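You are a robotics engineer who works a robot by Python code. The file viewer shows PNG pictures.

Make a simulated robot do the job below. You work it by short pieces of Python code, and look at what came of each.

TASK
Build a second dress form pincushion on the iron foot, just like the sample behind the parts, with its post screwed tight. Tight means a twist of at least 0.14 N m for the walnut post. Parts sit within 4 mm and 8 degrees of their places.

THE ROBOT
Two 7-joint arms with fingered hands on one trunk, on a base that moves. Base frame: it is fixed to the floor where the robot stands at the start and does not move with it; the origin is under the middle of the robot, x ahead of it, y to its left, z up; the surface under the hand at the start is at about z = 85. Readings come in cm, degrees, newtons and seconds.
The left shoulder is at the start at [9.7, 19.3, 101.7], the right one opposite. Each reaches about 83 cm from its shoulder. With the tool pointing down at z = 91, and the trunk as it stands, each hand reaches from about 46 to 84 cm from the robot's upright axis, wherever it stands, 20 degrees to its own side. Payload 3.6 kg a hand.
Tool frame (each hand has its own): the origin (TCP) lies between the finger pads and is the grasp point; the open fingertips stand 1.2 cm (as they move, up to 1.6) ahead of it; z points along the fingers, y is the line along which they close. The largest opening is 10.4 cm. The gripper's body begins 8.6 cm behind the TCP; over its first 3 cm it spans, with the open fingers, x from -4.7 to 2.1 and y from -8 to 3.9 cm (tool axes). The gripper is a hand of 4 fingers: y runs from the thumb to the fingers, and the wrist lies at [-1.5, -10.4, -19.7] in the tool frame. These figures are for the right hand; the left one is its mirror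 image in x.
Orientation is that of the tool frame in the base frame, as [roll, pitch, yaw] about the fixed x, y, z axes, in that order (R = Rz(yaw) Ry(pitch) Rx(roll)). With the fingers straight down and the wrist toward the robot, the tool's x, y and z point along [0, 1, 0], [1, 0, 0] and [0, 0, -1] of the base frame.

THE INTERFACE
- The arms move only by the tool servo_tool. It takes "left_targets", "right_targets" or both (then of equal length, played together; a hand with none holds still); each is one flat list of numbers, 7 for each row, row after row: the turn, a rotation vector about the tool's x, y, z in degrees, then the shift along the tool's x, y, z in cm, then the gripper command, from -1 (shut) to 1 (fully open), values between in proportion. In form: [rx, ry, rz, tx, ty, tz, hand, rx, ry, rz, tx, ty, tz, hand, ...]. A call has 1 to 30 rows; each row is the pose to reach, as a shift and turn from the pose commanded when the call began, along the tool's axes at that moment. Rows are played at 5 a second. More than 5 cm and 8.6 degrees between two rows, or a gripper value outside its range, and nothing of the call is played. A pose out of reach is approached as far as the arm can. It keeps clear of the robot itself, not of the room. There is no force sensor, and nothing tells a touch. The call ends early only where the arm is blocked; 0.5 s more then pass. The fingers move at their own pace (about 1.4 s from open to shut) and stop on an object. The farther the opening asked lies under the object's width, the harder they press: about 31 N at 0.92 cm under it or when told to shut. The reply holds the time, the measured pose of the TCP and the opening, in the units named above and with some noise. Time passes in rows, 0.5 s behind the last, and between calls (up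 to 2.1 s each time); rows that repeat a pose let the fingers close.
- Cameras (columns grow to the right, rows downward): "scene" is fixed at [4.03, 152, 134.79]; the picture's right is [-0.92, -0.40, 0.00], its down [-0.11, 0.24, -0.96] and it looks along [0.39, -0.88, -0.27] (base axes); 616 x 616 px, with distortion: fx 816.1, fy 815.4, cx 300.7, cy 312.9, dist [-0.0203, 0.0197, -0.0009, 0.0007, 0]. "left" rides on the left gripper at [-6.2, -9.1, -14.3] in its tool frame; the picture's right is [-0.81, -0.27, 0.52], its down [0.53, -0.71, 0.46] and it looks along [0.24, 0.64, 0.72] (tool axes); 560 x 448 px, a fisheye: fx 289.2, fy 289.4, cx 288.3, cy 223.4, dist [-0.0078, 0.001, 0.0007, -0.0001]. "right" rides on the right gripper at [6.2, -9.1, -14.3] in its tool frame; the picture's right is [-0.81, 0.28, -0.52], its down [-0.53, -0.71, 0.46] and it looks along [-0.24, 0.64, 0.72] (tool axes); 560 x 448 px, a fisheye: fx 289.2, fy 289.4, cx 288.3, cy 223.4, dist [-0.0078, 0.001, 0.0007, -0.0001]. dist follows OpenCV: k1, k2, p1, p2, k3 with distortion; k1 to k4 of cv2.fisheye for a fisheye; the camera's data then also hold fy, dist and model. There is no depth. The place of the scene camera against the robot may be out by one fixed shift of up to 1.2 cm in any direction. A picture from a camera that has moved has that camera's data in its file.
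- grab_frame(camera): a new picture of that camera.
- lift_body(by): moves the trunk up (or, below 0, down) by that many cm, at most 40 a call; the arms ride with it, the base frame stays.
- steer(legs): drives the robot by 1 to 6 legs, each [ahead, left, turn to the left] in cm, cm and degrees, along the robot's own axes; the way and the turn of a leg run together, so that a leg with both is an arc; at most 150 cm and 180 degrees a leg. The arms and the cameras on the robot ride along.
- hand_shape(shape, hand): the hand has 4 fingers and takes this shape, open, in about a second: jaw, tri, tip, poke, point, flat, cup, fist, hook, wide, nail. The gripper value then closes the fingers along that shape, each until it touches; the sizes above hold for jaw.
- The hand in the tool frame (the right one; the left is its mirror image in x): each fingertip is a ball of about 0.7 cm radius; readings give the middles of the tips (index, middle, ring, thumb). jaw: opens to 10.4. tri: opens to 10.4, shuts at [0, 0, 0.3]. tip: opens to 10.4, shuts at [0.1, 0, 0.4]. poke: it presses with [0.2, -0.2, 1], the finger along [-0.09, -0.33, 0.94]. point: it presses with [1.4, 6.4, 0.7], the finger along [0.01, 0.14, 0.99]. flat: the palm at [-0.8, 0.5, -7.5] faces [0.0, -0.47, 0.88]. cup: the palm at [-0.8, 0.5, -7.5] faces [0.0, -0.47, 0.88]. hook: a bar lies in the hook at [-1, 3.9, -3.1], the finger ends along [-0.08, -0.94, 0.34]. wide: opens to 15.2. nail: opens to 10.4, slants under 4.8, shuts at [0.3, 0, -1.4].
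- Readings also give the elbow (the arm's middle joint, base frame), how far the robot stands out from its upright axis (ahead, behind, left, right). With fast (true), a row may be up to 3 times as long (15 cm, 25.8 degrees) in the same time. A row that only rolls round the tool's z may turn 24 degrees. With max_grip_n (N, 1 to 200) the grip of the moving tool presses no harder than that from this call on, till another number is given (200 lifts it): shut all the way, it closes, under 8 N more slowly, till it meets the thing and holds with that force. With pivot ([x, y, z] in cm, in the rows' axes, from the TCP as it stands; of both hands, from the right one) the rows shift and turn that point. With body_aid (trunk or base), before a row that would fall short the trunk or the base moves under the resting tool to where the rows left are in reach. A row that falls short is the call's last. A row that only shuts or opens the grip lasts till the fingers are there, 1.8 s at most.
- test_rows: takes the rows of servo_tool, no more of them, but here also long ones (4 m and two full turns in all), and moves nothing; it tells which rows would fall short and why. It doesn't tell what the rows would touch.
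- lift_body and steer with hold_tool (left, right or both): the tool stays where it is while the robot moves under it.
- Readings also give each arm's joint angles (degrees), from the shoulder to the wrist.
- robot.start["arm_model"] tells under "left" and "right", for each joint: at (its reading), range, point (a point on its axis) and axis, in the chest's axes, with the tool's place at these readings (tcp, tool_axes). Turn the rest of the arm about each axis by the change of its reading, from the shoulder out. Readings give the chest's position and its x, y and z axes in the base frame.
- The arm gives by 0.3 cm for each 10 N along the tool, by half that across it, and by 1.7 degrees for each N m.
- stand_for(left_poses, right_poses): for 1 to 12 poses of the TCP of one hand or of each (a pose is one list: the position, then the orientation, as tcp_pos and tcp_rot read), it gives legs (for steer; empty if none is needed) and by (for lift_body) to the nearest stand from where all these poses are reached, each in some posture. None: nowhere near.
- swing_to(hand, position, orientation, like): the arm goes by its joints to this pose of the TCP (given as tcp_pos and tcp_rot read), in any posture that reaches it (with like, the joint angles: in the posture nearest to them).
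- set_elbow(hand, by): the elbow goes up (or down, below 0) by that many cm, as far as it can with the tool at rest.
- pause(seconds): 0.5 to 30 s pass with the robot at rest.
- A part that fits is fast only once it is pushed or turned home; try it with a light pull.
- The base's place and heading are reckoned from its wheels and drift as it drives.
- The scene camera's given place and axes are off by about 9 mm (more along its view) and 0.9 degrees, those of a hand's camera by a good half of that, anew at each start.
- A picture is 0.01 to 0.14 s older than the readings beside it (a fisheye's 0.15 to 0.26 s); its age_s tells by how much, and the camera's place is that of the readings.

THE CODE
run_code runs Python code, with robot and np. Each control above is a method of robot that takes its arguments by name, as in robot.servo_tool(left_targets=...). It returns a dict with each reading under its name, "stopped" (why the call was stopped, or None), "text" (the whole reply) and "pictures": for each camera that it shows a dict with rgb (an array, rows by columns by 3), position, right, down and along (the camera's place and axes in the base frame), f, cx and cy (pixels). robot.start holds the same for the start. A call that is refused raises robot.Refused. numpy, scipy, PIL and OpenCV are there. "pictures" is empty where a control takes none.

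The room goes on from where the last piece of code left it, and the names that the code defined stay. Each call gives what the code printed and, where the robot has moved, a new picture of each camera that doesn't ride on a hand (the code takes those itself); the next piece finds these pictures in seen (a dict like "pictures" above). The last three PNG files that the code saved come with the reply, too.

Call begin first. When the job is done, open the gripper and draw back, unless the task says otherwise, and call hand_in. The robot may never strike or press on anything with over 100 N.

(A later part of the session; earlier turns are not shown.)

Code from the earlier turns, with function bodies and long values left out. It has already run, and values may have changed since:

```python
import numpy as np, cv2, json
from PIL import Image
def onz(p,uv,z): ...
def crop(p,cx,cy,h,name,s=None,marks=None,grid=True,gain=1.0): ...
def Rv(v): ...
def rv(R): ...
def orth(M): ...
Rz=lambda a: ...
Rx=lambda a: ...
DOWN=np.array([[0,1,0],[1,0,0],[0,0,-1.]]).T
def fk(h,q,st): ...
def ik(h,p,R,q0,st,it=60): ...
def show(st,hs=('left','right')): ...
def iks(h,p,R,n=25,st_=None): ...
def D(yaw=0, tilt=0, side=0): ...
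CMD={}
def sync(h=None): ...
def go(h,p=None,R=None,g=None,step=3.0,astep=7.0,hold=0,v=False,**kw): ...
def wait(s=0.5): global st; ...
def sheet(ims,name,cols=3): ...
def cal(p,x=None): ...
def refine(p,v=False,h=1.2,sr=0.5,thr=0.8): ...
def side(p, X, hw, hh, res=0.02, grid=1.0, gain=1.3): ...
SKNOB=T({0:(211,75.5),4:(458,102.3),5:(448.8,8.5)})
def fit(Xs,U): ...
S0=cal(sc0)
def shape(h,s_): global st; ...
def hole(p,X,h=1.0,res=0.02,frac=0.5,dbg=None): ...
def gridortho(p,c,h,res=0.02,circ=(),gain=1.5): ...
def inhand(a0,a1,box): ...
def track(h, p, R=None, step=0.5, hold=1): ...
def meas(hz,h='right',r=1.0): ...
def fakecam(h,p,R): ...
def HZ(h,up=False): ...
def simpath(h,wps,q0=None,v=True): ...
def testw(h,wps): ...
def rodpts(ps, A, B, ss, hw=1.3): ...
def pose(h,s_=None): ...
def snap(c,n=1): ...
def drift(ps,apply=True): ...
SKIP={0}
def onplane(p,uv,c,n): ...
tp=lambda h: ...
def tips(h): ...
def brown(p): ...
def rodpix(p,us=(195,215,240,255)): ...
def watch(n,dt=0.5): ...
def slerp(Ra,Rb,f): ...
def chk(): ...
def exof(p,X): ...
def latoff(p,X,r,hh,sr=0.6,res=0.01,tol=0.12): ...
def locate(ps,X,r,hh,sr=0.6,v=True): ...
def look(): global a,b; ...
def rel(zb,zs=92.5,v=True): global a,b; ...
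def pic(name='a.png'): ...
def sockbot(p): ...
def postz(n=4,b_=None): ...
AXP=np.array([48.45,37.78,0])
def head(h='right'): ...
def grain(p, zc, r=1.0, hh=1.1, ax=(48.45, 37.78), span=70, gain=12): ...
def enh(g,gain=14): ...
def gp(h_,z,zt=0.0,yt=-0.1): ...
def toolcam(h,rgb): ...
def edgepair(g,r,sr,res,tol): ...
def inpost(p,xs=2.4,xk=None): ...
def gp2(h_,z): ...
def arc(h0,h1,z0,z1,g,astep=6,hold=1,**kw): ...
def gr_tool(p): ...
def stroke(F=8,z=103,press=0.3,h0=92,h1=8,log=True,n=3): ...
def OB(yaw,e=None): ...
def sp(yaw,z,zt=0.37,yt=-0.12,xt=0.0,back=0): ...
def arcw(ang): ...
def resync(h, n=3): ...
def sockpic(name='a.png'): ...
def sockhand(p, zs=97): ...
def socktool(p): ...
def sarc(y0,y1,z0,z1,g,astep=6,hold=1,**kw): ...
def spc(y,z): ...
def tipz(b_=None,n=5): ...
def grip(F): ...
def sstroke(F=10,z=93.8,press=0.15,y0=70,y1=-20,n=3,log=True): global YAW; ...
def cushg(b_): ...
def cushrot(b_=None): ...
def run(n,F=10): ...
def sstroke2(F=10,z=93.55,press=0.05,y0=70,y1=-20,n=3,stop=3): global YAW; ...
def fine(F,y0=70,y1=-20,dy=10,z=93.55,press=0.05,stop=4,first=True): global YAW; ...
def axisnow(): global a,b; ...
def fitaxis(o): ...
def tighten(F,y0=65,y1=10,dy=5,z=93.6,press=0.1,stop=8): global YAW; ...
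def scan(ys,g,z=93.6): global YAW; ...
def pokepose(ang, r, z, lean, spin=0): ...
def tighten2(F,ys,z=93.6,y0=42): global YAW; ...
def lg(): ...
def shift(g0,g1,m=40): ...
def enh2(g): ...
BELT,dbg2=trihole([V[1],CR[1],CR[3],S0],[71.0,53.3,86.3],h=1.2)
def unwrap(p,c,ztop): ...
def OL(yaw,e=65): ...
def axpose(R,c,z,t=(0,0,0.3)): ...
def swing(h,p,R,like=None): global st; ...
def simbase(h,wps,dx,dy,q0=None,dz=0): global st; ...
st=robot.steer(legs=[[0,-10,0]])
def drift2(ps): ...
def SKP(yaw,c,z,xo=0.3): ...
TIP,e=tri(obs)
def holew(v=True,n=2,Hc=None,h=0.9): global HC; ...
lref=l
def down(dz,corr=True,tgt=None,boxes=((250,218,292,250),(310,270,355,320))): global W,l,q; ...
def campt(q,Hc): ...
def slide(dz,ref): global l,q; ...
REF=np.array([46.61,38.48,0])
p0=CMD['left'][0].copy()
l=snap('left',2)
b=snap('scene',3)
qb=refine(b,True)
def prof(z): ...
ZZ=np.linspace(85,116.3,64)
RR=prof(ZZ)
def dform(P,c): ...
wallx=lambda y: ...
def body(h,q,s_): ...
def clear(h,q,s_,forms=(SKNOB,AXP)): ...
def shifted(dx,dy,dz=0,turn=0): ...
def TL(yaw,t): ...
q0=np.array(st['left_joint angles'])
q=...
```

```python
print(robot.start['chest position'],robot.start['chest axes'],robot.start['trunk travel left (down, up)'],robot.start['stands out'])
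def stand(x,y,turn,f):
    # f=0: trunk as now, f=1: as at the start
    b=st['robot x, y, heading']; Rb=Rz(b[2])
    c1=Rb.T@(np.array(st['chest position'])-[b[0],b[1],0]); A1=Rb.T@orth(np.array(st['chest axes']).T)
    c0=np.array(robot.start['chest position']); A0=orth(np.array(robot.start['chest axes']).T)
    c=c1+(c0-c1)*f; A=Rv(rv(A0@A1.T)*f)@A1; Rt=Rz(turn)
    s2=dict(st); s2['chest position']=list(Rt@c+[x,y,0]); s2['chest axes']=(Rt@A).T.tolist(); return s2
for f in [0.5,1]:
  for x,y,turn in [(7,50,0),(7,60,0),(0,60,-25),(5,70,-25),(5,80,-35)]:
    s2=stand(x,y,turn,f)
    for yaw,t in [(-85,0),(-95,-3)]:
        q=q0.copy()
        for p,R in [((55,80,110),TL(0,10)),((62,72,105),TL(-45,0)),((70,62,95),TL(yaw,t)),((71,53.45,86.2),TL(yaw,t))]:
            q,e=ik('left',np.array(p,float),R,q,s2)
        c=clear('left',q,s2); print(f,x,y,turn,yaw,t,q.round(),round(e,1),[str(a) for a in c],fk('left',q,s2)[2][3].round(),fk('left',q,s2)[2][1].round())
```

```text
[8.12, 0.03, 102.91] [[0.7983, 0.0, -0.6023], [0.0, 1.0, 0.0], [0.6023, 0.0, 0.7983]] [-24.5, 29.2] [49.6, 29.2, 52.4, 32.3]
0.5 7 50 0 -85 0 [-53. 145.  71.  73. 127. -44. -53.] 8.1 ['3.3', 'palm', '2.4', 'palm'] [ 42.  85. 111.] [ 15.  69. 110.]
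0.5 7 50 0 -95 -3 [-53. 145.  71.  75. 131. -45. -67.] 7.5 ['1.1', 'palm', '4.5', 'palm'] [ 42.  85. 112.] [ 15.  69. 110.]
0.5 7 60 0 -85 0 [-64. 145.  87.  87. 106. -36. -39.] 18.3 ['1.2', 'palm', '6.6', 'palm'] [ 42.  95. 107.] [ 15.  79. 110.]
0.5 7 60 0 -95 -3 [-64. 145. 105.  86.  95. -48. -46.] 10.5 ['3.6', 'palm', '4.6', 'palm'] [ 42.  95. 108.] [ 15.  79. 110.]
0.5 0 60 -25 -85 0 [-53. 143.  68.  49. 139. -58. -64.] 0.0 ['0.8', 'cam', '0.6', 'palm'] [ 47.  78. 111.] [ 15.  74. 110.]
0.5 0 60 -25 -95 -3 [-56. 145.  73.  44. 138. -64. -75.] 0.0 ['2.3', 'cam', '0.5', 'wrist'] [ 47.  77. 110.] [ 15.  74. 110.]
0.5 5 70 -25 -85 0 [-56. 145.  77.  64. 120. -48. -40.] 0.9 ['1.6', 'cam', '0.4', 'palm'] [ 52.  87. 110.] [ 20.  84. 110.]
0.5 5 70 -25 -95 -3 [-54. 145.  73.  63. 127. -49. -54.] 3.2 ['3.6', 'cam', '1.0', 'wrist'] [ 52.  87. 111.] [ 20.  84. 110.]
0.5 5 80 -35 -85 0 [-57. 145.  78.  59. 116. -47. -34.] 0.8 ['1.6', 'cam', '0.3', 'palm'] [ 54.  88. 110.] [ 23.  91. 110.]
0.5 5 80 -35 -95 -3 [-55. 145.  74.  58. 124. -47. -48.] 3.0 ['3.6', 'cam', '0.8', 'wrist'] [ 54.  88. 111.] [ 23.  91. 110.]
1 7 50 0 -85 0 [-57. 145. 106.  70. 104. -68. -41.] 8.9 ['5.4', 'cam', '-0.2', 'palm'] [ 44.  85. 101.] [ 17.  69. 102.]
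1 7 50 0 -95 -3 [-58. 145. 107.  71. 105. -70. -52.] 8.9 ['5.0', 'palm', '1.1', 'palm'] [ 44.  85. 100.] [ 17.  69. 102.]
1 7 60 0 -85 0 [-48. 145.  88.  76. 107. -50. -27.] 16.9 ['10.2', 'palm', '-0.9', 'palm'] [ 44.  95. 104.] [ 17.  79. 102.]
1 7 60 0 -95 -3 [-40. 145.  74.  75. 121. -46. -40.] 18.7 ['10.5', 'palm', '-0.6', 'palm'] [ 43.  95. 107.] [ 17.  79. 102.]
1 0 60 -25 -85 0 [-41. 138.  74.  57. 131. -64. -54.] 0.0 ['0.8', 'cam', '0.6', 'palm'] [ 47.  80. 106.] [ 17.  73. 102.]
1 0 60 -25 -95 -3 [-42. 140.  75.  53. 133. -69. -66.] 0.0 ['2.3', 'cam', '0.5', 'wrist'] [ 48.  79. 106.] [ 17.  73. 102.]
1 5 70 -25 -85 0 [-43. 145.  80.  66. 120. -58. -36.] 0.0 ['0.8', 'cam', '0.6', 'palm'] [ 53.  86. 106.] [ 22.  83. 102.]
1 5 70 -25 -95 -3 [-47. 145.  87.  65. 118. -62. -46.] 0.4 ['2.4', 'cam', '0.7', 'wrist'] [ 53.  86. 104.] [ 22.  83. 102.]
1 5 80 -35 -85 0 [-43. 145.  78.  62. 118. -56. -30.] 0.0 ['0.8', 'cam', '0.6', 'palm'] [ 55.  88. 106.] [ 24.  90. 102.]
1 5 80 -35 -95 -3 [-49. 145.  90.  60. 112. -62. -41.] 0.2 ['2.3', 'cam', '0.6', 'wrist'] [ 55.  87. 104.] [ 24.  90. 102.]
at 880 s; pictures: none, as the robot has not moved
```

```python
qB=np.array([150,55,-110,110,87,-70,98.])
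for f in [0,0.5]:
  for x,y,turn in [(7,50,0),(7,60,0),(3,50,-15),(3,58,-20),(5,66,-25)]:
    s2=stand(x,y,turn,f)
    for yaw,t in [(-95,-3)]:
        q=qB.copy()
        for p,R in [((55,80,110),TL(0,10)),((62,72,105),TL(-45,0)),((70,62,95),TL(yaw,t)),((71,53.45,86.2),TL(yaw,t))]:
            q,e=ik('left',np.array(p,float),R,q,s2)
        c=clear('left',q,s2); print(f,x,y,turn,yaw,t,q.round(),round(e,1),[str(a) for a in c],fk('left',q,s2)[2][3].round(),fk('left',q,s2)[2][1].round())
        for p,R in [((70,62,95),TL(yaw,t)),((60,72,110),TL(-70,0)),((46,60,120),TL(-50,0)),((46.6,38.45,117),TL(-40,t)),((46.6,38.45,107.5),TL(-40,t))]:
            q,e=ik('left',np.array(p,float),R,q,s2)
        c=clear('left',q,s2,(SKNOB,)); print('      post',q.round(),round(e,1),[str(a) for a in c],fk('left',q,s2)[2][3].round())
```

```text
0 7 50 0 -95 -3 [106.   1. -98.  14. 133. -73. -94.] 0.0 ['1.1', 'fore', '0.5', 'wrist'] [ 44.  67. 112.] [ 14.  69. 118.]
      post [ 164.    9. -114.  118.   86.  -44.   75.] 0.0 ['15.2', 'palm', '24.3', 'palm'] [ 36.  71. 140.]
0 7 60 0 -95 -3 [105. -12. -90.   4. 125. -71. -90.] 2.1 ['1.6', 'cam', '2.3', 'wrist'] [ 43.  70. 112.] [ 14.  79. 118.]
      post [ 135.  -21. -145.    4.  162. -113.   -2.] 27.2 ['3.6', 'palm', '5.6', 'fore'] [ 41.  66. 125.]
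0 3 50 -15 -95 -3 [ 110.   26. -109.   31.  145.  -66.  -92.] 0.0 ['2.2', 'cam', '0.5', 'wrist'] [ 45.  70. 114.] [ 14.  67. 118.]
      post [ 157.   29. -114.  123.   80.  -57.   73.] 0.0 ['15.2', 'palm', '24.3', 'palm'] [ 40.  73. 135.]
0 3 58 -20 -95 -3 [ 111.   27. -108.   37.  142.  -60.  -83.] 0.0 ['2.2', 'cam', '0.5', 'wrist'] [ 47.  75. 114.] [ 16.  74. 118.]
      post [ 155.   20. -114.  114.   81.  -59.   78.] 0.0 ['15.2', 'palm', '24.3', 'palm'] [ 42.  73. 136.]
0 5 66 -25 -95 -3 [ 112.   29. -109.   48.  137.  -51.  -72.] 0.0 ['2.3', 'cam', '0.5', 'wrist'] [ 50.  80. 115.] [ 19.  81. 118.]
      post [ 154.   11. -113.  105.   83.  -61.   81.] 0.0 ['15.2', 'palm', '24.3', 'palm'] [ 44.  73. 136.]
0.5 7 50 0 -95 -3 [121.  16. -97.  45. 129. -68. -76.] 0.0 ['2.3', 'cam', '0.5', 'wrist'] [ 46.  75. 109.] [ 15.  69. 110.]
      post [163.  15. -95. 114.  94. -64.  64.] 0.0 ['15.2', 'palm', '24.3', 'palm'] [ 39.  74. 130.]
0.5 7 60 0 -95 -3 [119.  -0. -92.  31. 123. -69. -72.] 0.0 ['2.2', 'cam', '0.5', 'wrist'] [ 46.  76. 108.] [ 15.  79. 110.]
      post [163.  -4. -95.  95.  96. -63.  64.] 0.0 ['15.2', 'palm', '24.3', 'palm'] [ 39.  74. 130.]
0.5 3 50 -15 -95 -3 [ 124.   36. -104.   51.  135.  -66.  -78.] 0.0 ['2.3', 'cam', '0.5', 'wrist'] [ 46.  75. 110.] [ 16.  66. 110.]
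      post [161.  32. -97. 119.  91. -72.  64.] 0.0 ['15.2', 'palm', '24.3', 'palm'] [ 41.  74. 127.]
0.5 3 58 -20 -95 -3 [ 123.   36. -102.   54.  131.  -62.  -69.] 0.0 ['2.3', 'cam', '0.5', 'wrist'] [ 48.  79. 110.] [ 17.  73. 110.]
      post [159.  23. -98. 110.  89. -73.  69.] 0.0 ['14.9', 'fore', '24.3', 'palm'] [ 43.  74. 128.]
0.5 5 66 -25 -95 -3 [ 123.   37. -101.   62.  125.  -56.  -58.] 0.0 ['2.3', 'cam', '0.5', 'wrist'] [ 52.  84. 110.] [ 20.  80. 110.]
      post [158.  14. -98. 101.  88. -76.  73.] 0.0 ['13.9', 'fore', '24.3', 'palm'] [ 45.  74. 128.]
at 880 s; pictures: none, as the robot has not moved
```

```python
resync('left')
wps=[(np.array([42,66,118.]),TL(0,10)),(np.array([36,72,112.]),TL(0,0))]
simpath('left',wps); 
for p,R in wps: go('left',p,R,step=3,astep=7,v=True)
wait(0.5); l=snap('left',2); q=refine(l,True)
Image.fromarray(cv2.resize(l['rgb'],None,fx=2,fy=2,interpolation=cv2.INTER_CUBIC)).save('a.png')
print(onz(S0,(422,582),0),onz(S0,(100,572),85.3))
```

```text
[ 42.  66. 118.] [ -8.  93.  71. 112.  98. -85.  30.] err 0.0 elb [  9.  80. 121.] wr [ 32.  71. 137.]
[ 36.  72. 112.] [ -7.  76.  73. 123.  87. -93.  18.] err 0.0 elb [  4.  80. 113.] wr [ 26.  73. 132.]
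left at [41.93, 66.06, 118.11] [-179.7, 10.5, 90.2] err [ 0.18 -0.04  0.11] [-0.5   0.3  -0.04] w 10.94 q [ -5.  93.  69. 112.  98. -86.  30.]
left at [36.03, 71.94, 112.13] [179.9, 0.4, 90.1] err [ 0.3  -0.14  0.13] [-0.4  -0.1  -0.09] w 10.94 q [ -9.  76.  75. 122.  88. -94.  19.]
refine 4 [-0.11  0.05 -0.11 -0.12 -0.03 -0.  ] 0.26
[ 52.   -50.64   0.  ] [53.59 89.85 85.3 ]
at 883 s; pictures: scene, a.png
```

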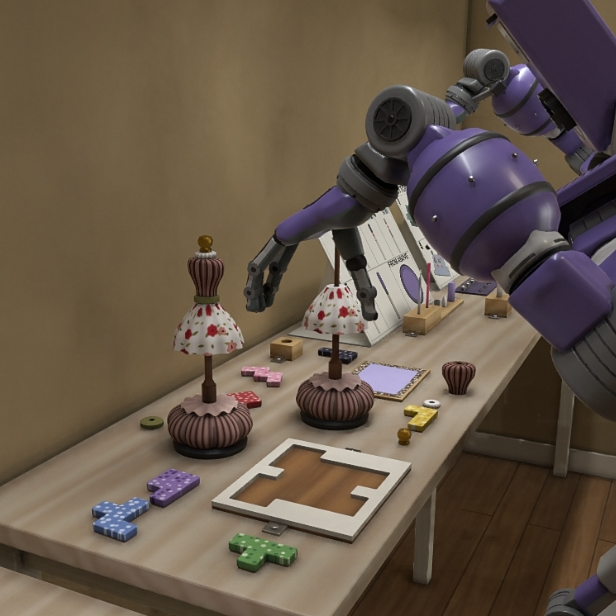

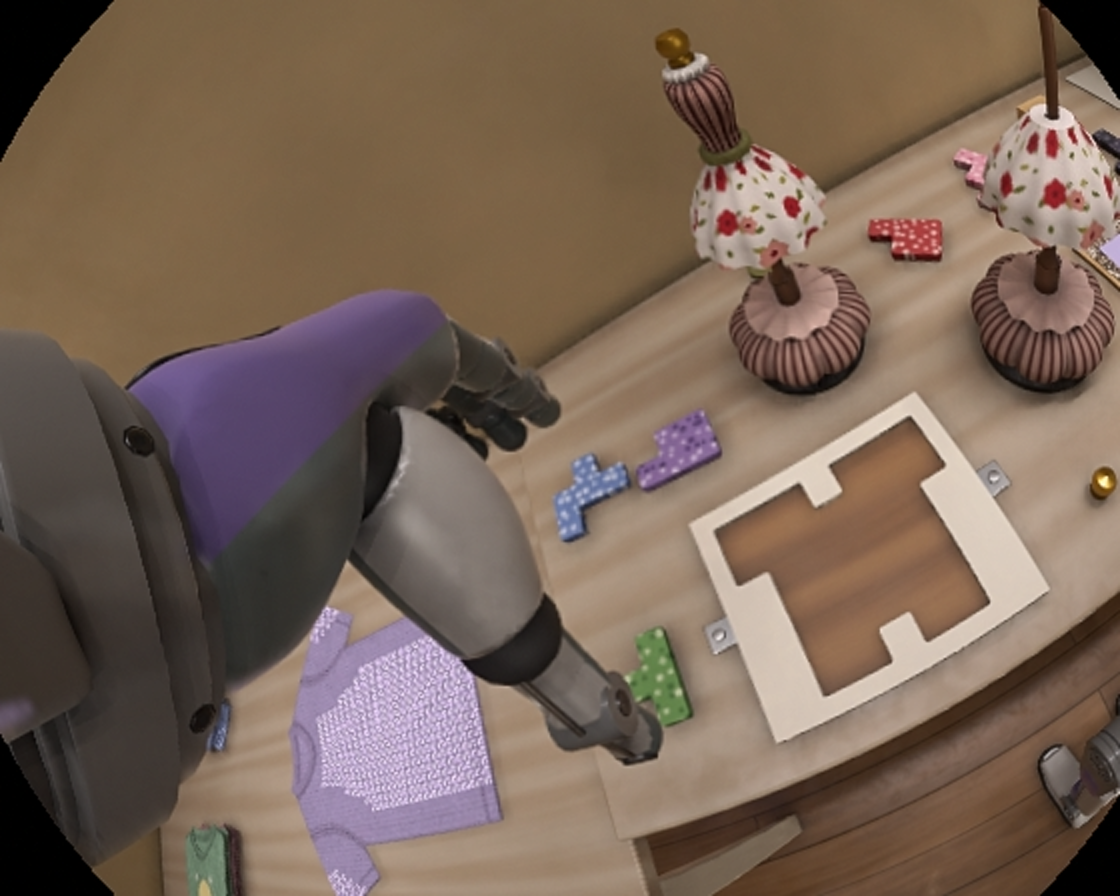

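```python
print(onz(q,(398,412),0),onz(q,(528,380),5),onz(q,(310,418),85.3),onz(q,(500,345),85.3))
qn=np.array(st['left_joint angles'])
# free-air path through the shoulder's straight-out posture
path=[]
qa=qn.copy(); qa[1]=90
qb_=qa.copy(); qb_[0]=74; qb_[2]=qa[2]-(74-qa[0])
for qq in [qn,qa,qb_,np.r_[150,90,qa[2]-(150-qa[0]),qa[3:]],np.r_[150,75,qa[2]-(150-qa[0]),qa[3:]]]:
    f=fk('left',qq,st); print(qq.round(),f[0].round(),f[2][3].round(),rv(f[1]@DOWN.T).round())
```

```text
[20.53 92.17  0.  ] [ 5.71 40.    5.  ] [28.53 87.36 85.3 ] [26.1  58.27 85.3 ]
[ -9.  76.  75. 122.  88. -94.  19.] [ 36.  72. 112.] [  4.  80. 114.] [-0.  0.  0.]
[ -9.  90.  75. 122.  88. -94.  19.] [ 39.  68. 116.] [  8.  80. 120.] [11.  0. -8.]
[ 74.  90.  -8. 122.  88. -94.  19.] [ 39.  68. 116.] [  8.  80. 120.] [11.  0. -8.]
[150.  90. -84. 122.  88. -94.  19.] [ 39.  68. 116.] [  8.  80. 120.] [11.  0. -8.]
[150.  75. -84. 122.  88. -94.  19.] [ 42.  61. 118.] [ 15.  78. 124.] [ 19.  -0. -21.]
at 883 s; pictures: none, as the robot has not moved
```

```python
pa,Ra=fk('left',qa,st)[:2]
swing('left',pa,Ra,qa); print(st['left_joint angles'])
for j1,j2 in [(35,90),(80,90),(120,88),(150,80)]:
    qq=np.r_[j1,j2,qa[2]-(j1-qa[0]),qa[3:]]; p,R=fk('left',qq,st)[:2]
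    try: swing('left',p,R,qq)
    except robot.Refused as e: print('refused',e)
    print(qq.round(),st['left_joint angles'])
```

```text
t 884.2 stopped None base [-0.07, 29.76, 0.4] chest [4.67, 29.63, 118.78] [0.8891, 0.0052, -0.4577]
  left [38.68, 68.31, 116.16] [-178.9, -10.8, 82.1] w 10.94 q [-7.6, 89.6, 74.4, 122.6, 88.0, -94.1, 19.0] elb [8.24, 79.92, 119.54]
[-7.6, 89.6, 74.4, 122.6, 88.0, -94.1, 19.0]
t 885.8 stopped None base [-0.07, 29.76, 0.4] chest [4.69, 29.6, 118.78] [0.889, 0.0053, -0.4578]
  left [38.66, 68.36, 116.17] [-178.9, -10.7, 82.1] w 10.94 q [-7.5, 89.4, 74.4, 122.5, 88.1, -94.1, 18.8] elb [8.49, 80.27, 119.62]
[ 35.  90.  31. 122.  88. -94.  19.] [-7.5, 89.4, 74.4, 122.5, 88.1, -94.1, 18.8]
t 889.2 stopped None base [-0.07, 29.76, 0.4] chest [4.64, 29.56, 119.63] [0.895, 0.0053, -0.4461]
  left [38.61, 68.12, 116.42] [-179.1, -10.9, 82.0] w 10.94 q [-43.3, 88.9, 107.9, 123.3, 87.4, -92.5, 18.9] elb [7.9, 80.24, 120.45]
[ 80.  90. -14. 122.  88. -94.  19.] [-43.3, 88.9, 107.9, 123.3, 87.4, -92.5, 18.9]
t 894.3 stopped None base [-0.07, 29.76, 0.4] chest [4.53, 29.56, 119.91] [0.8965, 0.0053, -0.4431]
  left [39.35, 66.95, 117.57] [-179.8, -11.2, 80.0] w 10.94 q [-42.0, 91.4, 107.5, 122.6, 88.0, -92.6, 18.9] elb [8.69, 79.86, 121.23]
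[120.  88. -54. 122.  88. -94.  19.] [-42.0, 91.4, 107.5, 122.6, 88.0, -92.6, 18.9]
t 900.2 stopped None base [-0.07, 29.76, 0.4] chest [4.52, 29.56, 119.91] [0.8965, 0.0053, -0.443]
  left [41.13, 63.28, 119.58] [-178.8, -16.4, 73.6] w 10.94 q [-37.7, 100.2, 105.1, 122.3, 87.3, -95.3, 18.9] elb [13.05, 79.35, 123.11]
[150.  80. -84. 122.  88. -94.  19.] [-37.7, 100.2, 105.1, 122.3, 87.3, -95.3, 18.9]
at 900 s; pictures: scene
```

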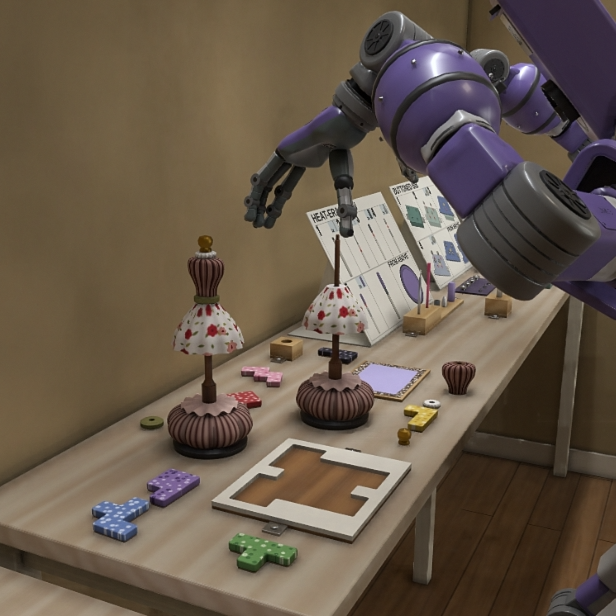

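```python
resync('left')
go('left',[36,74,114],TL(0,0),v=True)
st=robot.set_elbow(hand='left',by=-8); sync('left'); print(st['left_joint angles'],st['left_elbow'])
wps=[(np.array([44,76,112.]),TL(0,0)),(np.array([52,78,110.]),TL(-15,0)),(np.array([58,78,108.]),TL(-35,0))]
simpath('left',wps)
```

```text
left at [35.73, 74.34, 113.89] [179.9, 0.1, 90.4] err [ 0.01  0.26 -0.11] [-0.1  -0.1   0.21] w 10.94 q [-37.  76.  99. 118.  92. -87.  14.]
[-37.4, 76.4, 98.9, 118.0, 91.5, -87.5, 14.5] [1.75, 79.78, 117.23]
[ 44.  76. 112.] [-42.  87.  92. 104.  88. -78.  11.] err 0.0 elb [  7.  80. 120.] wr [ 34.  77. 132.]
[ 52.  78. 110.] [-46. 101.  88.  78. 100. -70. -16.] err 0.01 elb [ 15.  79. 122.] wr [ 42.  82. 130.]
[ 58.  78. 108.] [-52. 120.  89.  44. 116. -77. -52.] err 0.02 elb [ 24.  74. 123.] wr [ 50.  85. 128.]
at 904 s; pictures: scene
```

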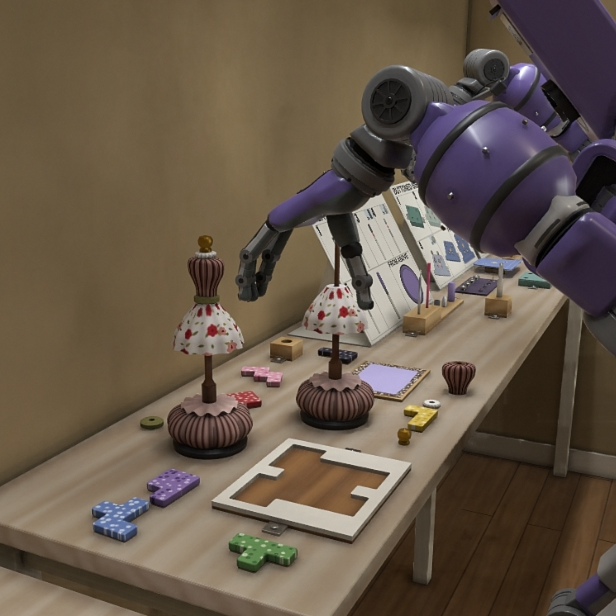

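```python
print(st['text'][:300]); print(st['stopped'])
# postures for one tool pose with various elbow heights
p,R=np.array([42,78,112.]),TL(0,0)
sol=iks('left',p,R,60)
for m,qq,el in sorted(sol,key=lambda s:s[2][2]): 
    if qq[4]>0: print(round(m),qq.round(),el.round())
```

```text
time: 903.6
left_tcp_pos: [35.72, 74.31, 113.93]
left_tcp_rot: [180.0, 0.0, 90.4]
left_gripper_width: 10.94
left_shape: wide
left_fingertips: [[-0.51, 6.25, 0.17], [1.07, 6.34, 0.29], [2.77, 6.13, -0.25], [-0.04, -6.17, -0.03]]
left_joint angles: [-37.4, 76.4, 98.9, 118.0, 91.5, -87.5, 14.5]
left_el
None
2 [  57.   59.   26.  103.   62. -113.   -1.] [ 16.  76. 108.]
3 [  56.   60.   26.  104.   63. -112.   -1.] [ 16.  76. 108.]
3 [  56.   60.   26.  104.   63. -112.   -1.] [ 16.  77. 108.]
3 [  56.   60.   26.  103.   63. -112.   -1.] [ 16.  77. 108.]
9 [  51.   65.   26.  104.   68. -106.    2.] [ 13.  78. 109.]
26 [ 20.  80.  41. 103.  82. -89.   7.] [  8.  80. 115.]
31 [ -0.  83.  57. 103.  85. -84.   7.] [  7.  80. 117.]
31 [ -2.  83.  59. 104.  86. -84.   7.] [  7.  80. 117.]
32 [ -6.  83.  62. 103.  86. -83.   7.] [  7.  80. 117.]
9 [ 161.   96. -107.  104.   87.  -82.    7.] [  6.  80. 118.]
34 [-24.  84.  78. 103.  88. -81.   7.] [  6.  80. 118.]
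16 [ 154.   96. -100.  104.   88.  -81.    7.] [  6.  80. 118.]
34 [-27.  84.  81. 104.  88. -81.   7.] [  6.  80. 118.]
2 [-64.  83. 114. 104.  91. -76.   7.] [  5.  80. 120.]
2 [-64.  83. 114. 104.  91. -76.   7.] [  5.  80. 120.]
2 [-64.  83. 114. 104.  91. -76.   7.] [  5.  80. 120.]
2 [-64.  83. 114. 104.  91. -76.   7.] [  5.  80. 120.]
40 [108.  97. -59. 104.  92. -75.   7.] [  5.  80. 121.]
3 [123.   1.  72. 103. 117. 112.  86.] [ 37.  52. 124.]
3 [123.   1.  72. 104. 117. 112.  86.] [ 37.  52. 124.]
4 [124.   0.  73. 103. 116. 111.  85.] [ 37.  52. 124.]
13 [134.  -2.  82. 103. 108. 102.  81.] [ 36.  51. 129.]
20 [140.  -2.  88. 103. 102.  95.  79.] [ 35.  51. 132.]
21 [147.  -2.  94. 103.  97.  88.  78.] [ 33.  51. 135.]
23 [ 45. 124. -27. 104. 124. -43.  -5.] [  3.  75. 135.]
9 [161.   1. 107. 103.  86.  72.  78.] [ 29.  52. 141.]
6 [ 32. 140. -32. 104. 158. -30. -30.] [  6.  70. 142.]
2 [168.   3. 113. 103.  80.  65.  79.] [ 26.  53. 143.]
at 904 s; pictures: none, as the robot has not moved
```

```python
go('left',p,R,v=True)
swing('left',p,R,[51,65,26,104,68,-106,2])
```

```text
left at [41.72, 77.74, 112.13] [-179.9, 0.1, 90.3] err [ 0.01 -0.36  0.13] [-0.1   0.1   0.11] w 10.94 q [-39.  84.  92. 104.  89. -80.   8.]
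t 907.3 stopped None base [-0.07, 29.76, 0.4] chest [4.51, 29.57, 119.91] [0.8965, 0.0053, -0.443]
  left [41.64, 78.03, 112.06] [179.8, 0.1, 90.0] w 10.94 q [-38.4, 83.4, 91.2, 103.9, 89.0, -79.4, 7.3] elb [5.42, 79.96, 118.72]
at 907 s; pictures: scene
```

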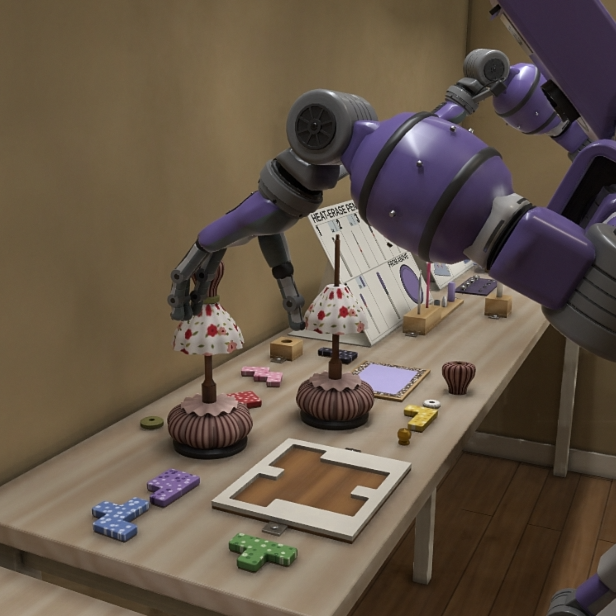

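```python
wps=[(np.array([42,80,112.]),D(0,30)),(np.array([44,80,112.]),D(0,70)),(np.array([52,76,114.]),D(0,75)),(np.array([62,74,116.]),D(0,60)),(np.array([58,76,112.]),D(-10,25)),(np.array([54,76,112.]),D(-20,0))]
simpath('left',wps); print(testw('left',wps[:3]))
```

```text
[ 42.  80. 112.] [-36.  64.  83. 115.  88. -45.  -1.] err 0.0 elb [ -4.  78. 113.] wr [ 23.  81. 124.]
[ 44.  80. 112.] [  2.  38.  52. 114. 115. -22. -58.] err 0.01 elb [-2. 70. 97.] wr [ 22.  81. 109.]
[ 52.  76. 114.] [ 14.  45.  33. 111. 111.  -7. -57.] err 0.0 elb [ 4. 72. 98.] wr [ 30.  77. 109.]
[ 62.  74. 116.] [ -0. 104.  12. 101. 129.  27. -29.] err 0.0 elb [ 12.  79. 125.] wr [ 40.  75. 117.]
[ 58.  76. 112.] [ 10. 112.   5.  88. 141. -20. -32.] err 0.02 elb [ 12.  78. 130.] wr [ 41.  81. 125.]
[ 54.  76. 112.] [ -0. 124.  12.  73. 146. -51. -37.] err 0.0 elb [ 17.  74. 134.] wr [ 45.  81. 132.]
5
every row is in reach
left fingertips at the last pose, as now bent (base frame): [[53.4, 75.5, 120.0], [53.6, 77.2, 120.0], [53.1, 78.9, 120.0], [50.1, 76.1, 108.0]]
at 907 s; pictures: scene
```

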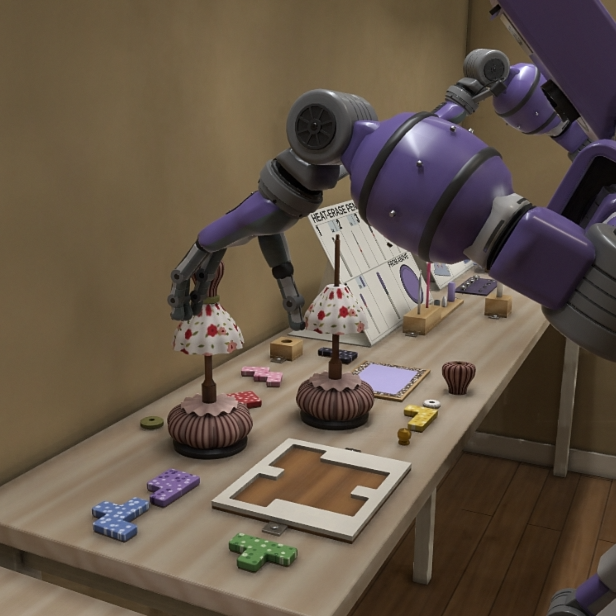

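```python
q0=np.array(st['left_joint angles'])
for x,y,turn in [(0,55,-45),(2,60,-45),(3,65,-50),(0,60,-55)]:
    s2=stand(x,y,turn,0); q=q0.copy(); print(x,y,turn)
    pa,Ra=fk('left',q,s2)[:2]; print(' hand after drive',pa.round())
    for p,R in [((62,72,105),TL(-70,0)),((69,64,97),TL(-95,-3)),((71,53.45,86.2),TL(-95,-3)),((69,64,97),TL(-95,-3)),((60,72,110),TL(-70,0)),((46,60,120),TL(-50,0)),((46.6,38.45,117),TL(-50,0)),((46.6,38.45,107.5),TL(-50,0))]:
        p=np.array(p,float); d=rv(R@Ra.T); mc=9
        for i in range(1,7):
            q,e=ik('left',pa+(p-pa)*i/6,Rv(d*i/6)@Ra,q,s2); mc=min(mc,clear('left',q,s2,(SKNOB,))[0])
        pa,Ra=p,R; c=clear('left',q,s2,(SKNOB,)); print('  ',p,q.round(),round(e,1),[str(a) for a in c],mc,fk('left',q,s2)[2][3].round())
```

```text
0 55 -45
 hand after drive [ 64.  59. 112.]
   [ 62.  72. 105.] [-38.  69.  86.  92. 107. -84. -43.] 0.0 ['9.8', 'palm', '10.0', 'palm'] 3.9 [ 34.  91. 115.]
   [69. 64. 97.] [-43.  92.  63.  66. 129. -73. -80.] 0.0 ['4.7', 'palm', '2.9', 'wrist'] 4.7 [ 43.  83. 119.]
   [71.   53.45 86.2 ] [-64. 112.  59.  55. 151. -54. -90.] 0.0 ['2.3', 'cam', '0.5', 'wrist'] 2.3 [ 48.  74. 117.]
   [69. 64. 97.] [-40.  92.  60.  66. 129. -73. -80.] 0.0 ['4.7', 'palm', '2.9', 'wrist'] 2.7 [ 43.  83. 119.]
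   [ 60.  72. 110.] [-28.  69.  90.  94. 104. -95. -36.] 0.0 ['11.1', 'palm', '12.0', 'palm'] 5.5 [ 35.  90. 114.]
   [ 46.  60. 120.] [ -25.   80.  108.  130.  105. -104.   28.] 0.0 ['13.4', 'palm', '25.4', 'palm'] 9 [ 38.  88. 118.]
   [ 46.6   38.45 117.  ] [-36. 114.  96. 124.  87. -87.  54.] 0.0 ['15.4', 'fore', '24.0', 'palm'] 9 [ 47.  74. 126.]
   [ 46.6   38.45 107.5 ] [-46. 109.  89. 133.  73. -77.  59.] 0.0 ['11.6', 'fore', '24.0', 'palm'] 9 [ 47.  75. 123.]
2 60 -45
 hand after drive [ 66.  64. 112.]
   [ 62.  72. 105.] [-39.  69.  85. 102. 105. -79. -33.] 0.0 ['9.8', 'palm', '10.0', 'palm'] 7.7 [ 36.  96. 115.]
   [69. 64. 97.] [-44.  92.  65.  77. 126. -67. -71.] 0.0 ['4.7', 'palm', '2.9', 'wrist'] 4.7 [ 45.  88. 119.]
   [71.   53.45 86.2 ] [-63. 114.  61.  63. 145. -48. -81.] 0.0 ['2.3', 'cam', '0.5', 'wrist'] 2.3 [ 50.  78. 118.]
   [69. 64. 97.] [-41.  93.  62.  77. 126. -67. -71.] 0.0 ['4.7', 'palm', '2.9', 'wrist'] 2.7 [ 45.  88. 119.]
   [ 60.  72. 110.] [-29.  70.  88. 104. 104. -90. -27.] 0.0 ['11.1', 'palm', '12.0', 'palm'] 5.5 [ 37.  95. 114.]
   [ 46.  60. 120.] [ -25.   88.  106.  134.  105. -101.   39.] 0.0 ['13.4', 'palm', '25.4', 'palm'] 9 [ 43.  91. 121.]
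   [ 46.6   38.45 117.  ] [-37. 124.  94. 120.  85. -86.  60.] 0.0 ['15.2', 'fore', '22.3', 'upper'] 9 [ 50.  74. 128.]
   [ 46.6   38.45 107.5 ] [-46. 120.  87. 129.  71. -78.  67.] 0.0 ['10.5', 'fore', '21.5', 'upper'] 9 [ 50.  75. 124.]
3 65 -50
 hand after drive [ 67.  64. 112.]
   [ 62.  72. 105.] [-39.  65.  86. 108. 102. -78. -26.] 0.0 ['9.8', 'palm', '10.0', 'palm'] 7.9 [ 38.  99. 114.]
   [69. 64. 97.] [-41.  88.  64.  83. 120. -64. -63.] 0.0 ['4.7', 'palm', '2.9', 'wrist'] 4.7 [ 47.  91. 118.]
   [71.   53.45 86.2 ] [-60. 111.  57.  68. 143. -43. -75.] 0.0 ['2.3', 'cam', '0.5', 'wrist'] 2.3 [ 52.  80. 118.]
   [69. 64. 97.] [-37.  88.  61.  83. 120. -65. -63.] 0.0 ['4.7', 'palm', '2.9', 'wrist'] 2.7 [ 47.  91. 118.]
   [ 60.  72. 110.] [-29.  67.  90. 111. 102. -90. -19.] 0.0 ['11.1', 'palm', '12.0', 'palm'] 5.5 [ 39.  98. 114.]
   [ 46.  60. 120.] [ -25.   91.  106.  136.  103. -102.   48.] 0.0 ['13.4', 'palm', '25.4', 'palm'] 9 [ 47.  91. 122.]
   [ 46.6   38.45 117.  ] [-38. 126.  94. 117.  82. -89.  64.] 0.0 ['14.5', 'fore', '20.2', 'upper'] 9 [ 52.  73. 128.]
   [ 46.6   38.45 107.5 ] [-47. 123.  88. 126.  69. -81.  71.] 0.0 ['9.6', 'fore', '19.3', 'upper'] 9 [ 53.  74. 124.]
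0 60 -55
 hand after drive [ 63.  53. 112.]
   [ 62.  72. 105.] [-37.  59.  91.  97. 102. -87. -38.] 0.0 ['9.8', 'palm', '10.0', 'palm'] 1.8 [ 35.  92. 113.]
   [69. 64. 97.] [-33.  79.  63.  72. 117. -76. -72.] 0.0 ['4.7', 'palm', '2.9', 'wrist'] 4.7 [ 44.  85. 116.]
   [71.   53.45 86.2 ] [-51. 103.  43.  61. 155. -49. -89.] 0.0 ['2.3', 'cam', '0.5', 'wrist'] 2.3 [ 49.  75. 119.]
   [69. 64. 97.] [-26.  78.  58.  72. 115. -77. -71.] 0.0 ['4.7', 'palm', '2.9', 'wrist'] 2.7 [ 44.  85. 115.]
   [ 60.  72. 110.] [ -27.   61.   96.   99.   99. -100.  -31.] 0.0 ['11.1', 'palm', '12.0', 'palm'] 5.5 [ 37.  91. 112.]
   [ 46.  60. 120.] [ -27.   77.  115.  132.  104. -109.   34.] 0.0 ['13.4', 'palm', '25.4', 'palm'] 9 [ 42.  87. 117.]
   [ 46.6   38.45 117.  ] [-40. 109. 101. 124.  83. -93.  57.] 0.0 ['13.5', 'fore', '22.4', 'upper'] 9 [ 49.  72. 125.]
   [ 46.6   38.45 107.5 ] [-51. 104.  94. 133.  71. -82.  62.] 0.0 ['10.2', 'fore', '22.7', 'upper'] 9 [ 49.  75. 122.]
at 907 s; pictures: none, as the robot has not moved
```

```python
resync('left')
shape('left','tri')
go('left',[30,86,114],D(15,15),g=0.0,max_grip_n=5,v=True)
st=robot.steer(legs=[[0,0,-24],[-12.5,28.6,0],[0,0,-24]]); sync(); show(st); print(st['stands out'])
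```

```text
9.43 [[-0.97, 5.9, 0.23], [0.88, 5.99, 0.28], [2.46, -0.7, -4.94], [-0.05, -5.85, 0.13]]
left at [29.68, 86.12, 114.05] [164.9, 0.1, 105.4] err [-0.    0.06  0.05] [-0.07 -0.12  0.21] w 5.32 q [-32.  57. 100. 114.  85. -78.   4.]
t 915.5 stopped None base [-0.01, 61.56, -48.0] chest [3.21, 57.66, 119.86] [0.5995, -0.6654, -0.4448]
  left [62.37, 76.48, 114.05] [165.1, -0.2, 56.9] w 5.32 q [-32.3, 57.7, 100.0, 114.2, 84.8, -78.3, 3.9] elb [30.94, 97.15, 111.78]
  right [7.09, 9.74, 119.93] [-179.8, 0.0, 71.6] w 4.18 q [149.7, 78.1, -86.4, 111.4, 105.8, -84.0, 8.7] elb [-26.83, 17.72, 124.38]
[49.4, 26.0, 60.9, 55.7]
at 915 s; pictures: scene
```

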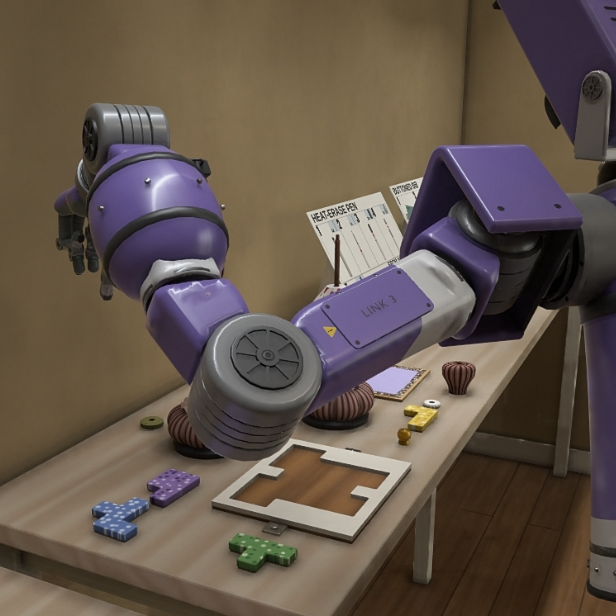

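```python
V=[]
go('left',[52,74,112],TL(-50,0),v=True); wait(0.5); V.append(snap('left',2))
go('left',[46,62,119],TL(-40,0),v=True); wait(0.5); V.append(snap('left',2))
print(SKIP)
drift2(V)
wait(0.5); l=snap('left',2); q=refine(l,True); drift2([l])
sheet([cv2.resize(v['rgb'],None,fx=1.7,fy=1.7) for v in V],'a.png',2)
```

```text
left at [51.51, 73.95, 111.96] [-179.7, 0.1, 40.2] err [-0.21 -0.18 -0.04] [0.17 0.27 0.01] w 5.32 q [-34.  57. 104. 125.  99. -95.   1.]
left at [45.84, 62.17, 118.98] [-180.0, -0.1, 50.2] err [ 0.08  0.06 -0.02] [ 0.08 -0.06  0.01] w 5.32 q [ -34.   83.  115.  136.  100. -105.   46.]
{0}
drift 26 [-0.22 -0.45 -0.02] 0.3040327385971864
refine 14 [-0.07 -0.02 -0.15  0.04  0.06 -0.02] 0.14
drift 13 [-0.05 -0.1  -0.03] 0.14376694419007663
at 920 s; pictures: scene, a.png
```

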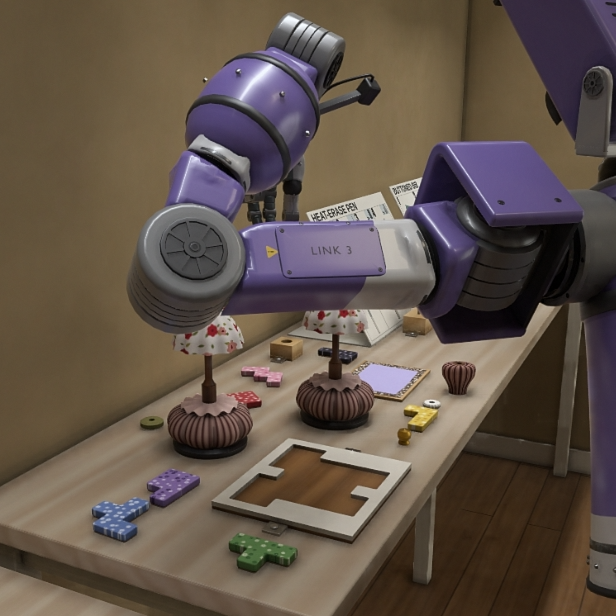

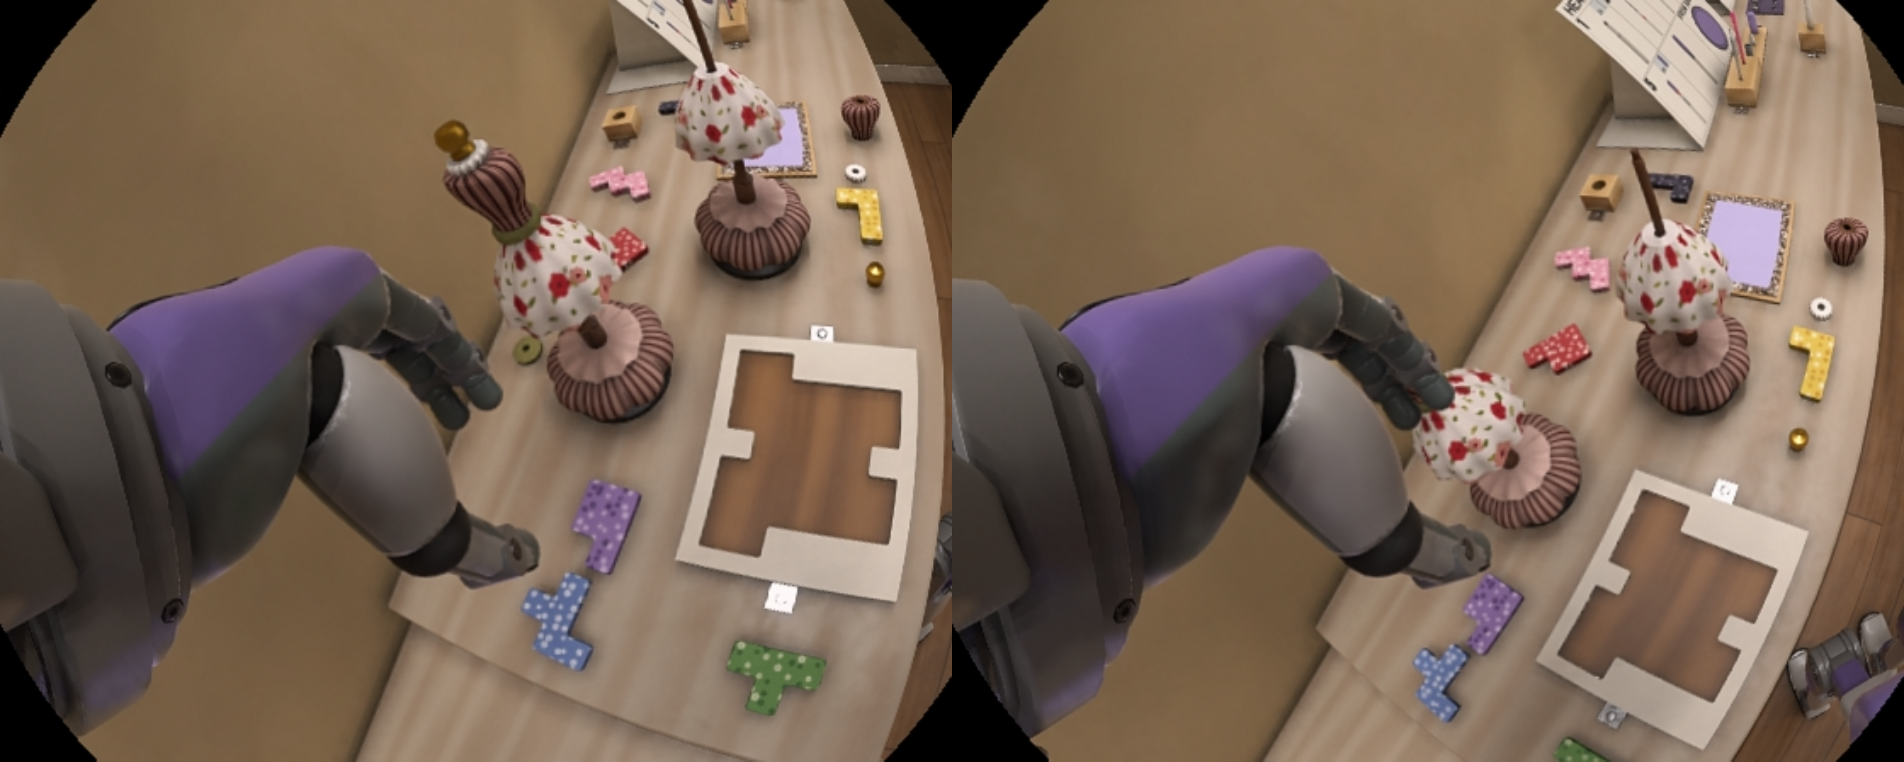

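```python
resync('left')
RB=TL(-94,-3)
wps=[(np.array([52,74,114.]),TL(-55,0)),(np.array([62,74,104.]),TL(-75,0)),(np.array([68.5,68,94.]),RB),(np.array([69.5,62,90.]),RB),(np.array([71,53.45,88.5]),RB),(np.array([71,53.45,86.2]),RB)]
print(testw('left',wps))
for p,R in wps[:3]: go('left',p,R,v=True); print(clear('left',np.array(st['left_joint angles']),st))
wait(0.5); V=[snap('left',2)]
go('left',*wps[3],step=1.5,v=True); print(clear('left',np.array(st['left_joint angles']),st))
wait(0.5); V.append(snap('left',2))
sheet([cv2.resize(v['rgb'],None,fx=1.7,fy=1.7) for v in V],'a.png',2)
for v in V:
    q=refine(v,True); print(hole(q,[BELT[0],BELT[1],86.25],h=1.2)[1:],hole(cal(v),[BELT[0],BELT[1],86.25],h=1.2)[1:])
```

```text
9
every row is in reach
left fingertips at the last pose, as now bent (base frame): [[70.0, 50.9, 85.7], [71.7, 50.7, 85.8], [73.3, 54.7, 91.8], [71.3, 57.6, 85.8]]
left at [51.93, 74.44, 113.87] [179.7, 0.4, 35.2] err [-0.03 -0.25 -0.13] [-0.48  0.16 -0.04] w 5.32 q [-34.  59. 108. 120. 104. -97.  -4.]
(np.float64(16.1), 'palm', np.float64(20.1), 'palm')
left at [62.09, 74.54, 103.9] [179.9, 0.2, 15.5] err [ 0.13 -0.19 -0.1 ] [-0.15  0.17  0.25] w 5.32 q [-36.  67.  85.  94. 107. -84. -43.]
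(np.float64(12.2), 'palm', np.float64(10.1), 'palm')
left at [68.43, 68.98, 93.89] [-179.7, -2.6, -3.7] err [-0.05  0.22 -0.11] [0.33 0.38 0.07] w 5.32 q [-35.  86.  55.  72. 126. -69. -77.]
(np.float64(6.9), 'palm', np.float64(3.7), 'wrist')
left at [69.41, 62.78, 89.93] [-179.7, -2.8, -3.7] err [-0.1   0.02 -0.07] [0.31 0.18 0.07] w 5.32 q [-42.  97.  47.  69. 139. -56. -81.]
(np.float64(4.2), 'palm', np.float64(2.4), 'wrist')
refine 5 [-0.01  0.21 -0.15 -0.02 -0.04 -0.04] 0.16
(array([71.74, 53.65, 86.25]), np.float64(1.2180224618312305)) (array([71.75, 53.63, 86.25]), np.float64(1.210051848659981))
refine 4 [-0.13  0.31 -0.16  0.08  0.01 -0.02] 0.32
(array([71.82, 53.55, 86.25]), np.float64(1.0247770374562275)) (array([71.58, 53.45, 86.25]), np.float64(1.0972580888294103))
at 926 s; pictures: scene, a.png
```

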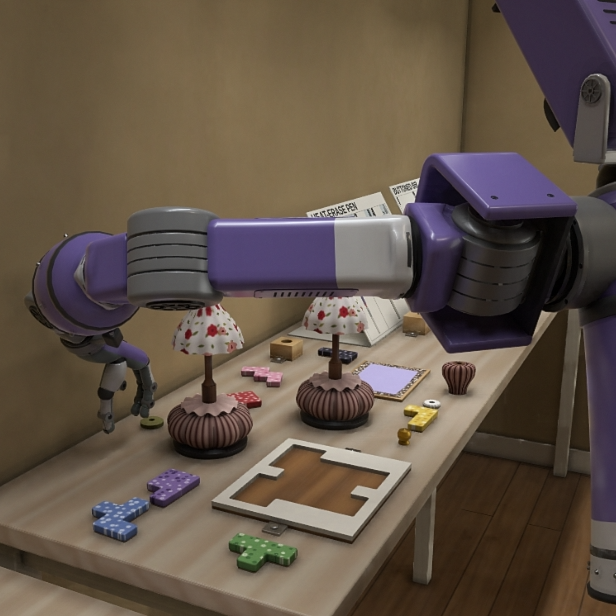

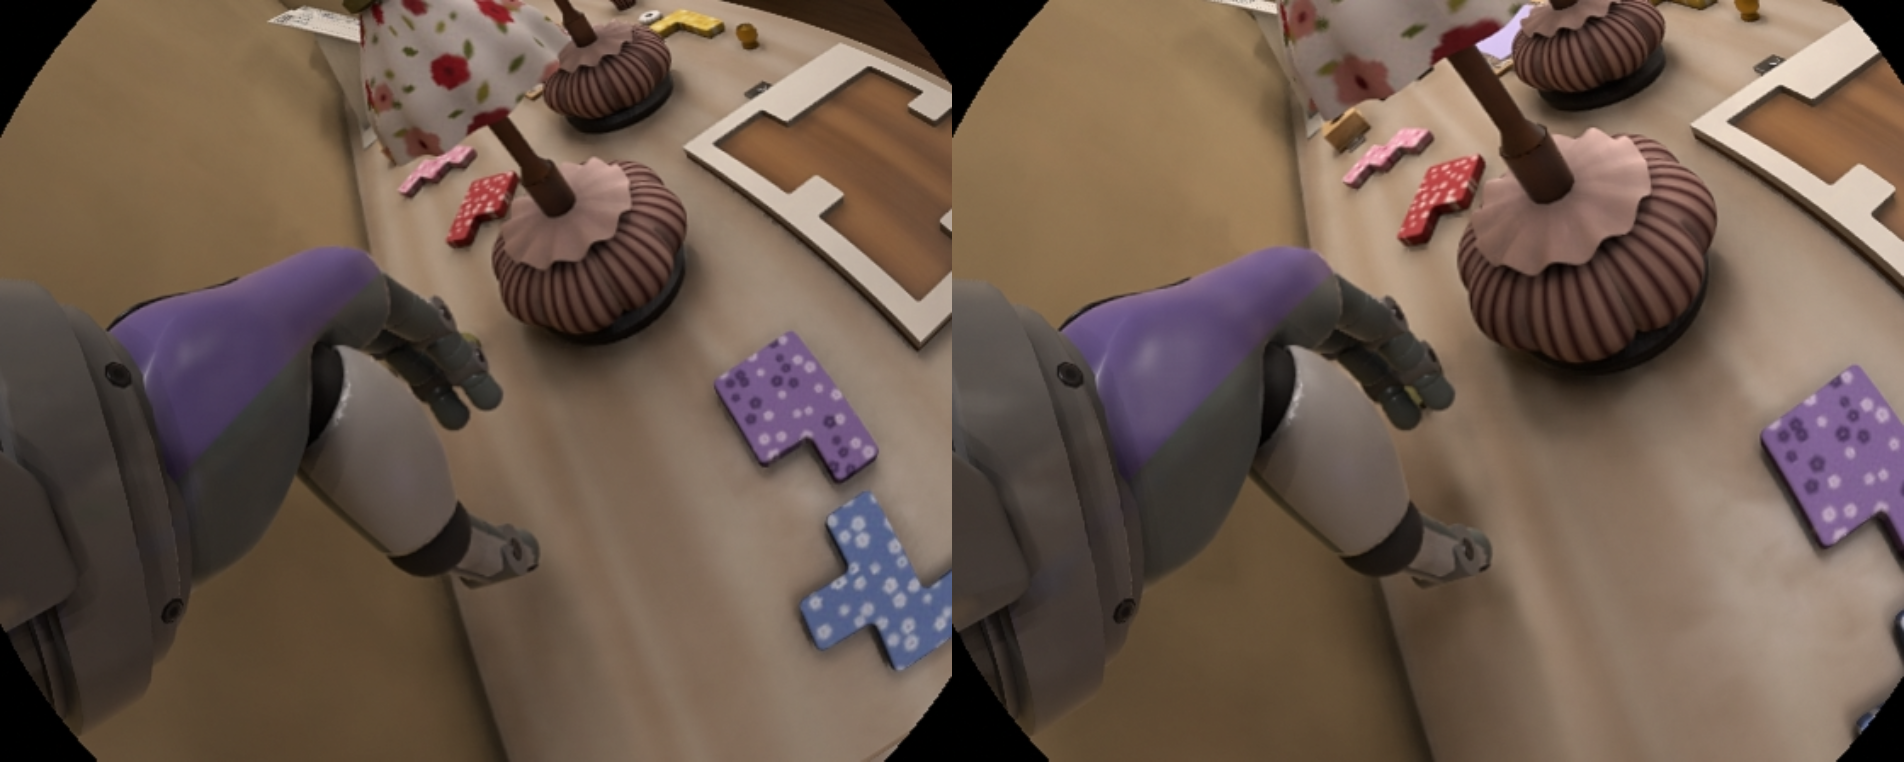

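```python
go('left',[70.3,55.2,88.6],RB,step=1.0,v=True); print(clear('left',np.array(st['left_joint angles']),st))
wait(0.5); l=snap('left',2); b=snap('scene',2)
q=refine(l,True); dbg=[]; print(hole(q,[BELT[0],BELT[1],86.25],h=1.2,dbg=dbg)[1:],hole(cal(l),[BELT[0],BELT[1],86.25],h=1.2)[1:])
Image.fromarray(cv2.resize(l['rgb'],None,fx=2,fy=2,interpolation=cv2.INTER_CUBIC)).save('a.png')
sheet([gridortho(cal(l),[BELT[0],BELT[1],86.25],6,0.02,circ=(1.8,)),crop(b,150,380,75,None,s=4)],'b.png',2)
```

```text
left at [70.2, 55.83, 88.64] [-179.8, -2.8, -3.7] err [-0.14 -0.14  0.04] [0.21 0.19 0.06] w 5.32 q [-50. 108.  48.  66. 147. -49. -80.]
(np.float64(4.0), 'cam', np.float64(1.4), 'wrist')
few 2
(array([71.03, 53.14, 86.25]), np.float64(0.9153095762832032)) (array([71.03, 53.14, 86.25]), np.float64(0.9153095762832032))
at 929 s; pictures: scene, a.png, b.png
```

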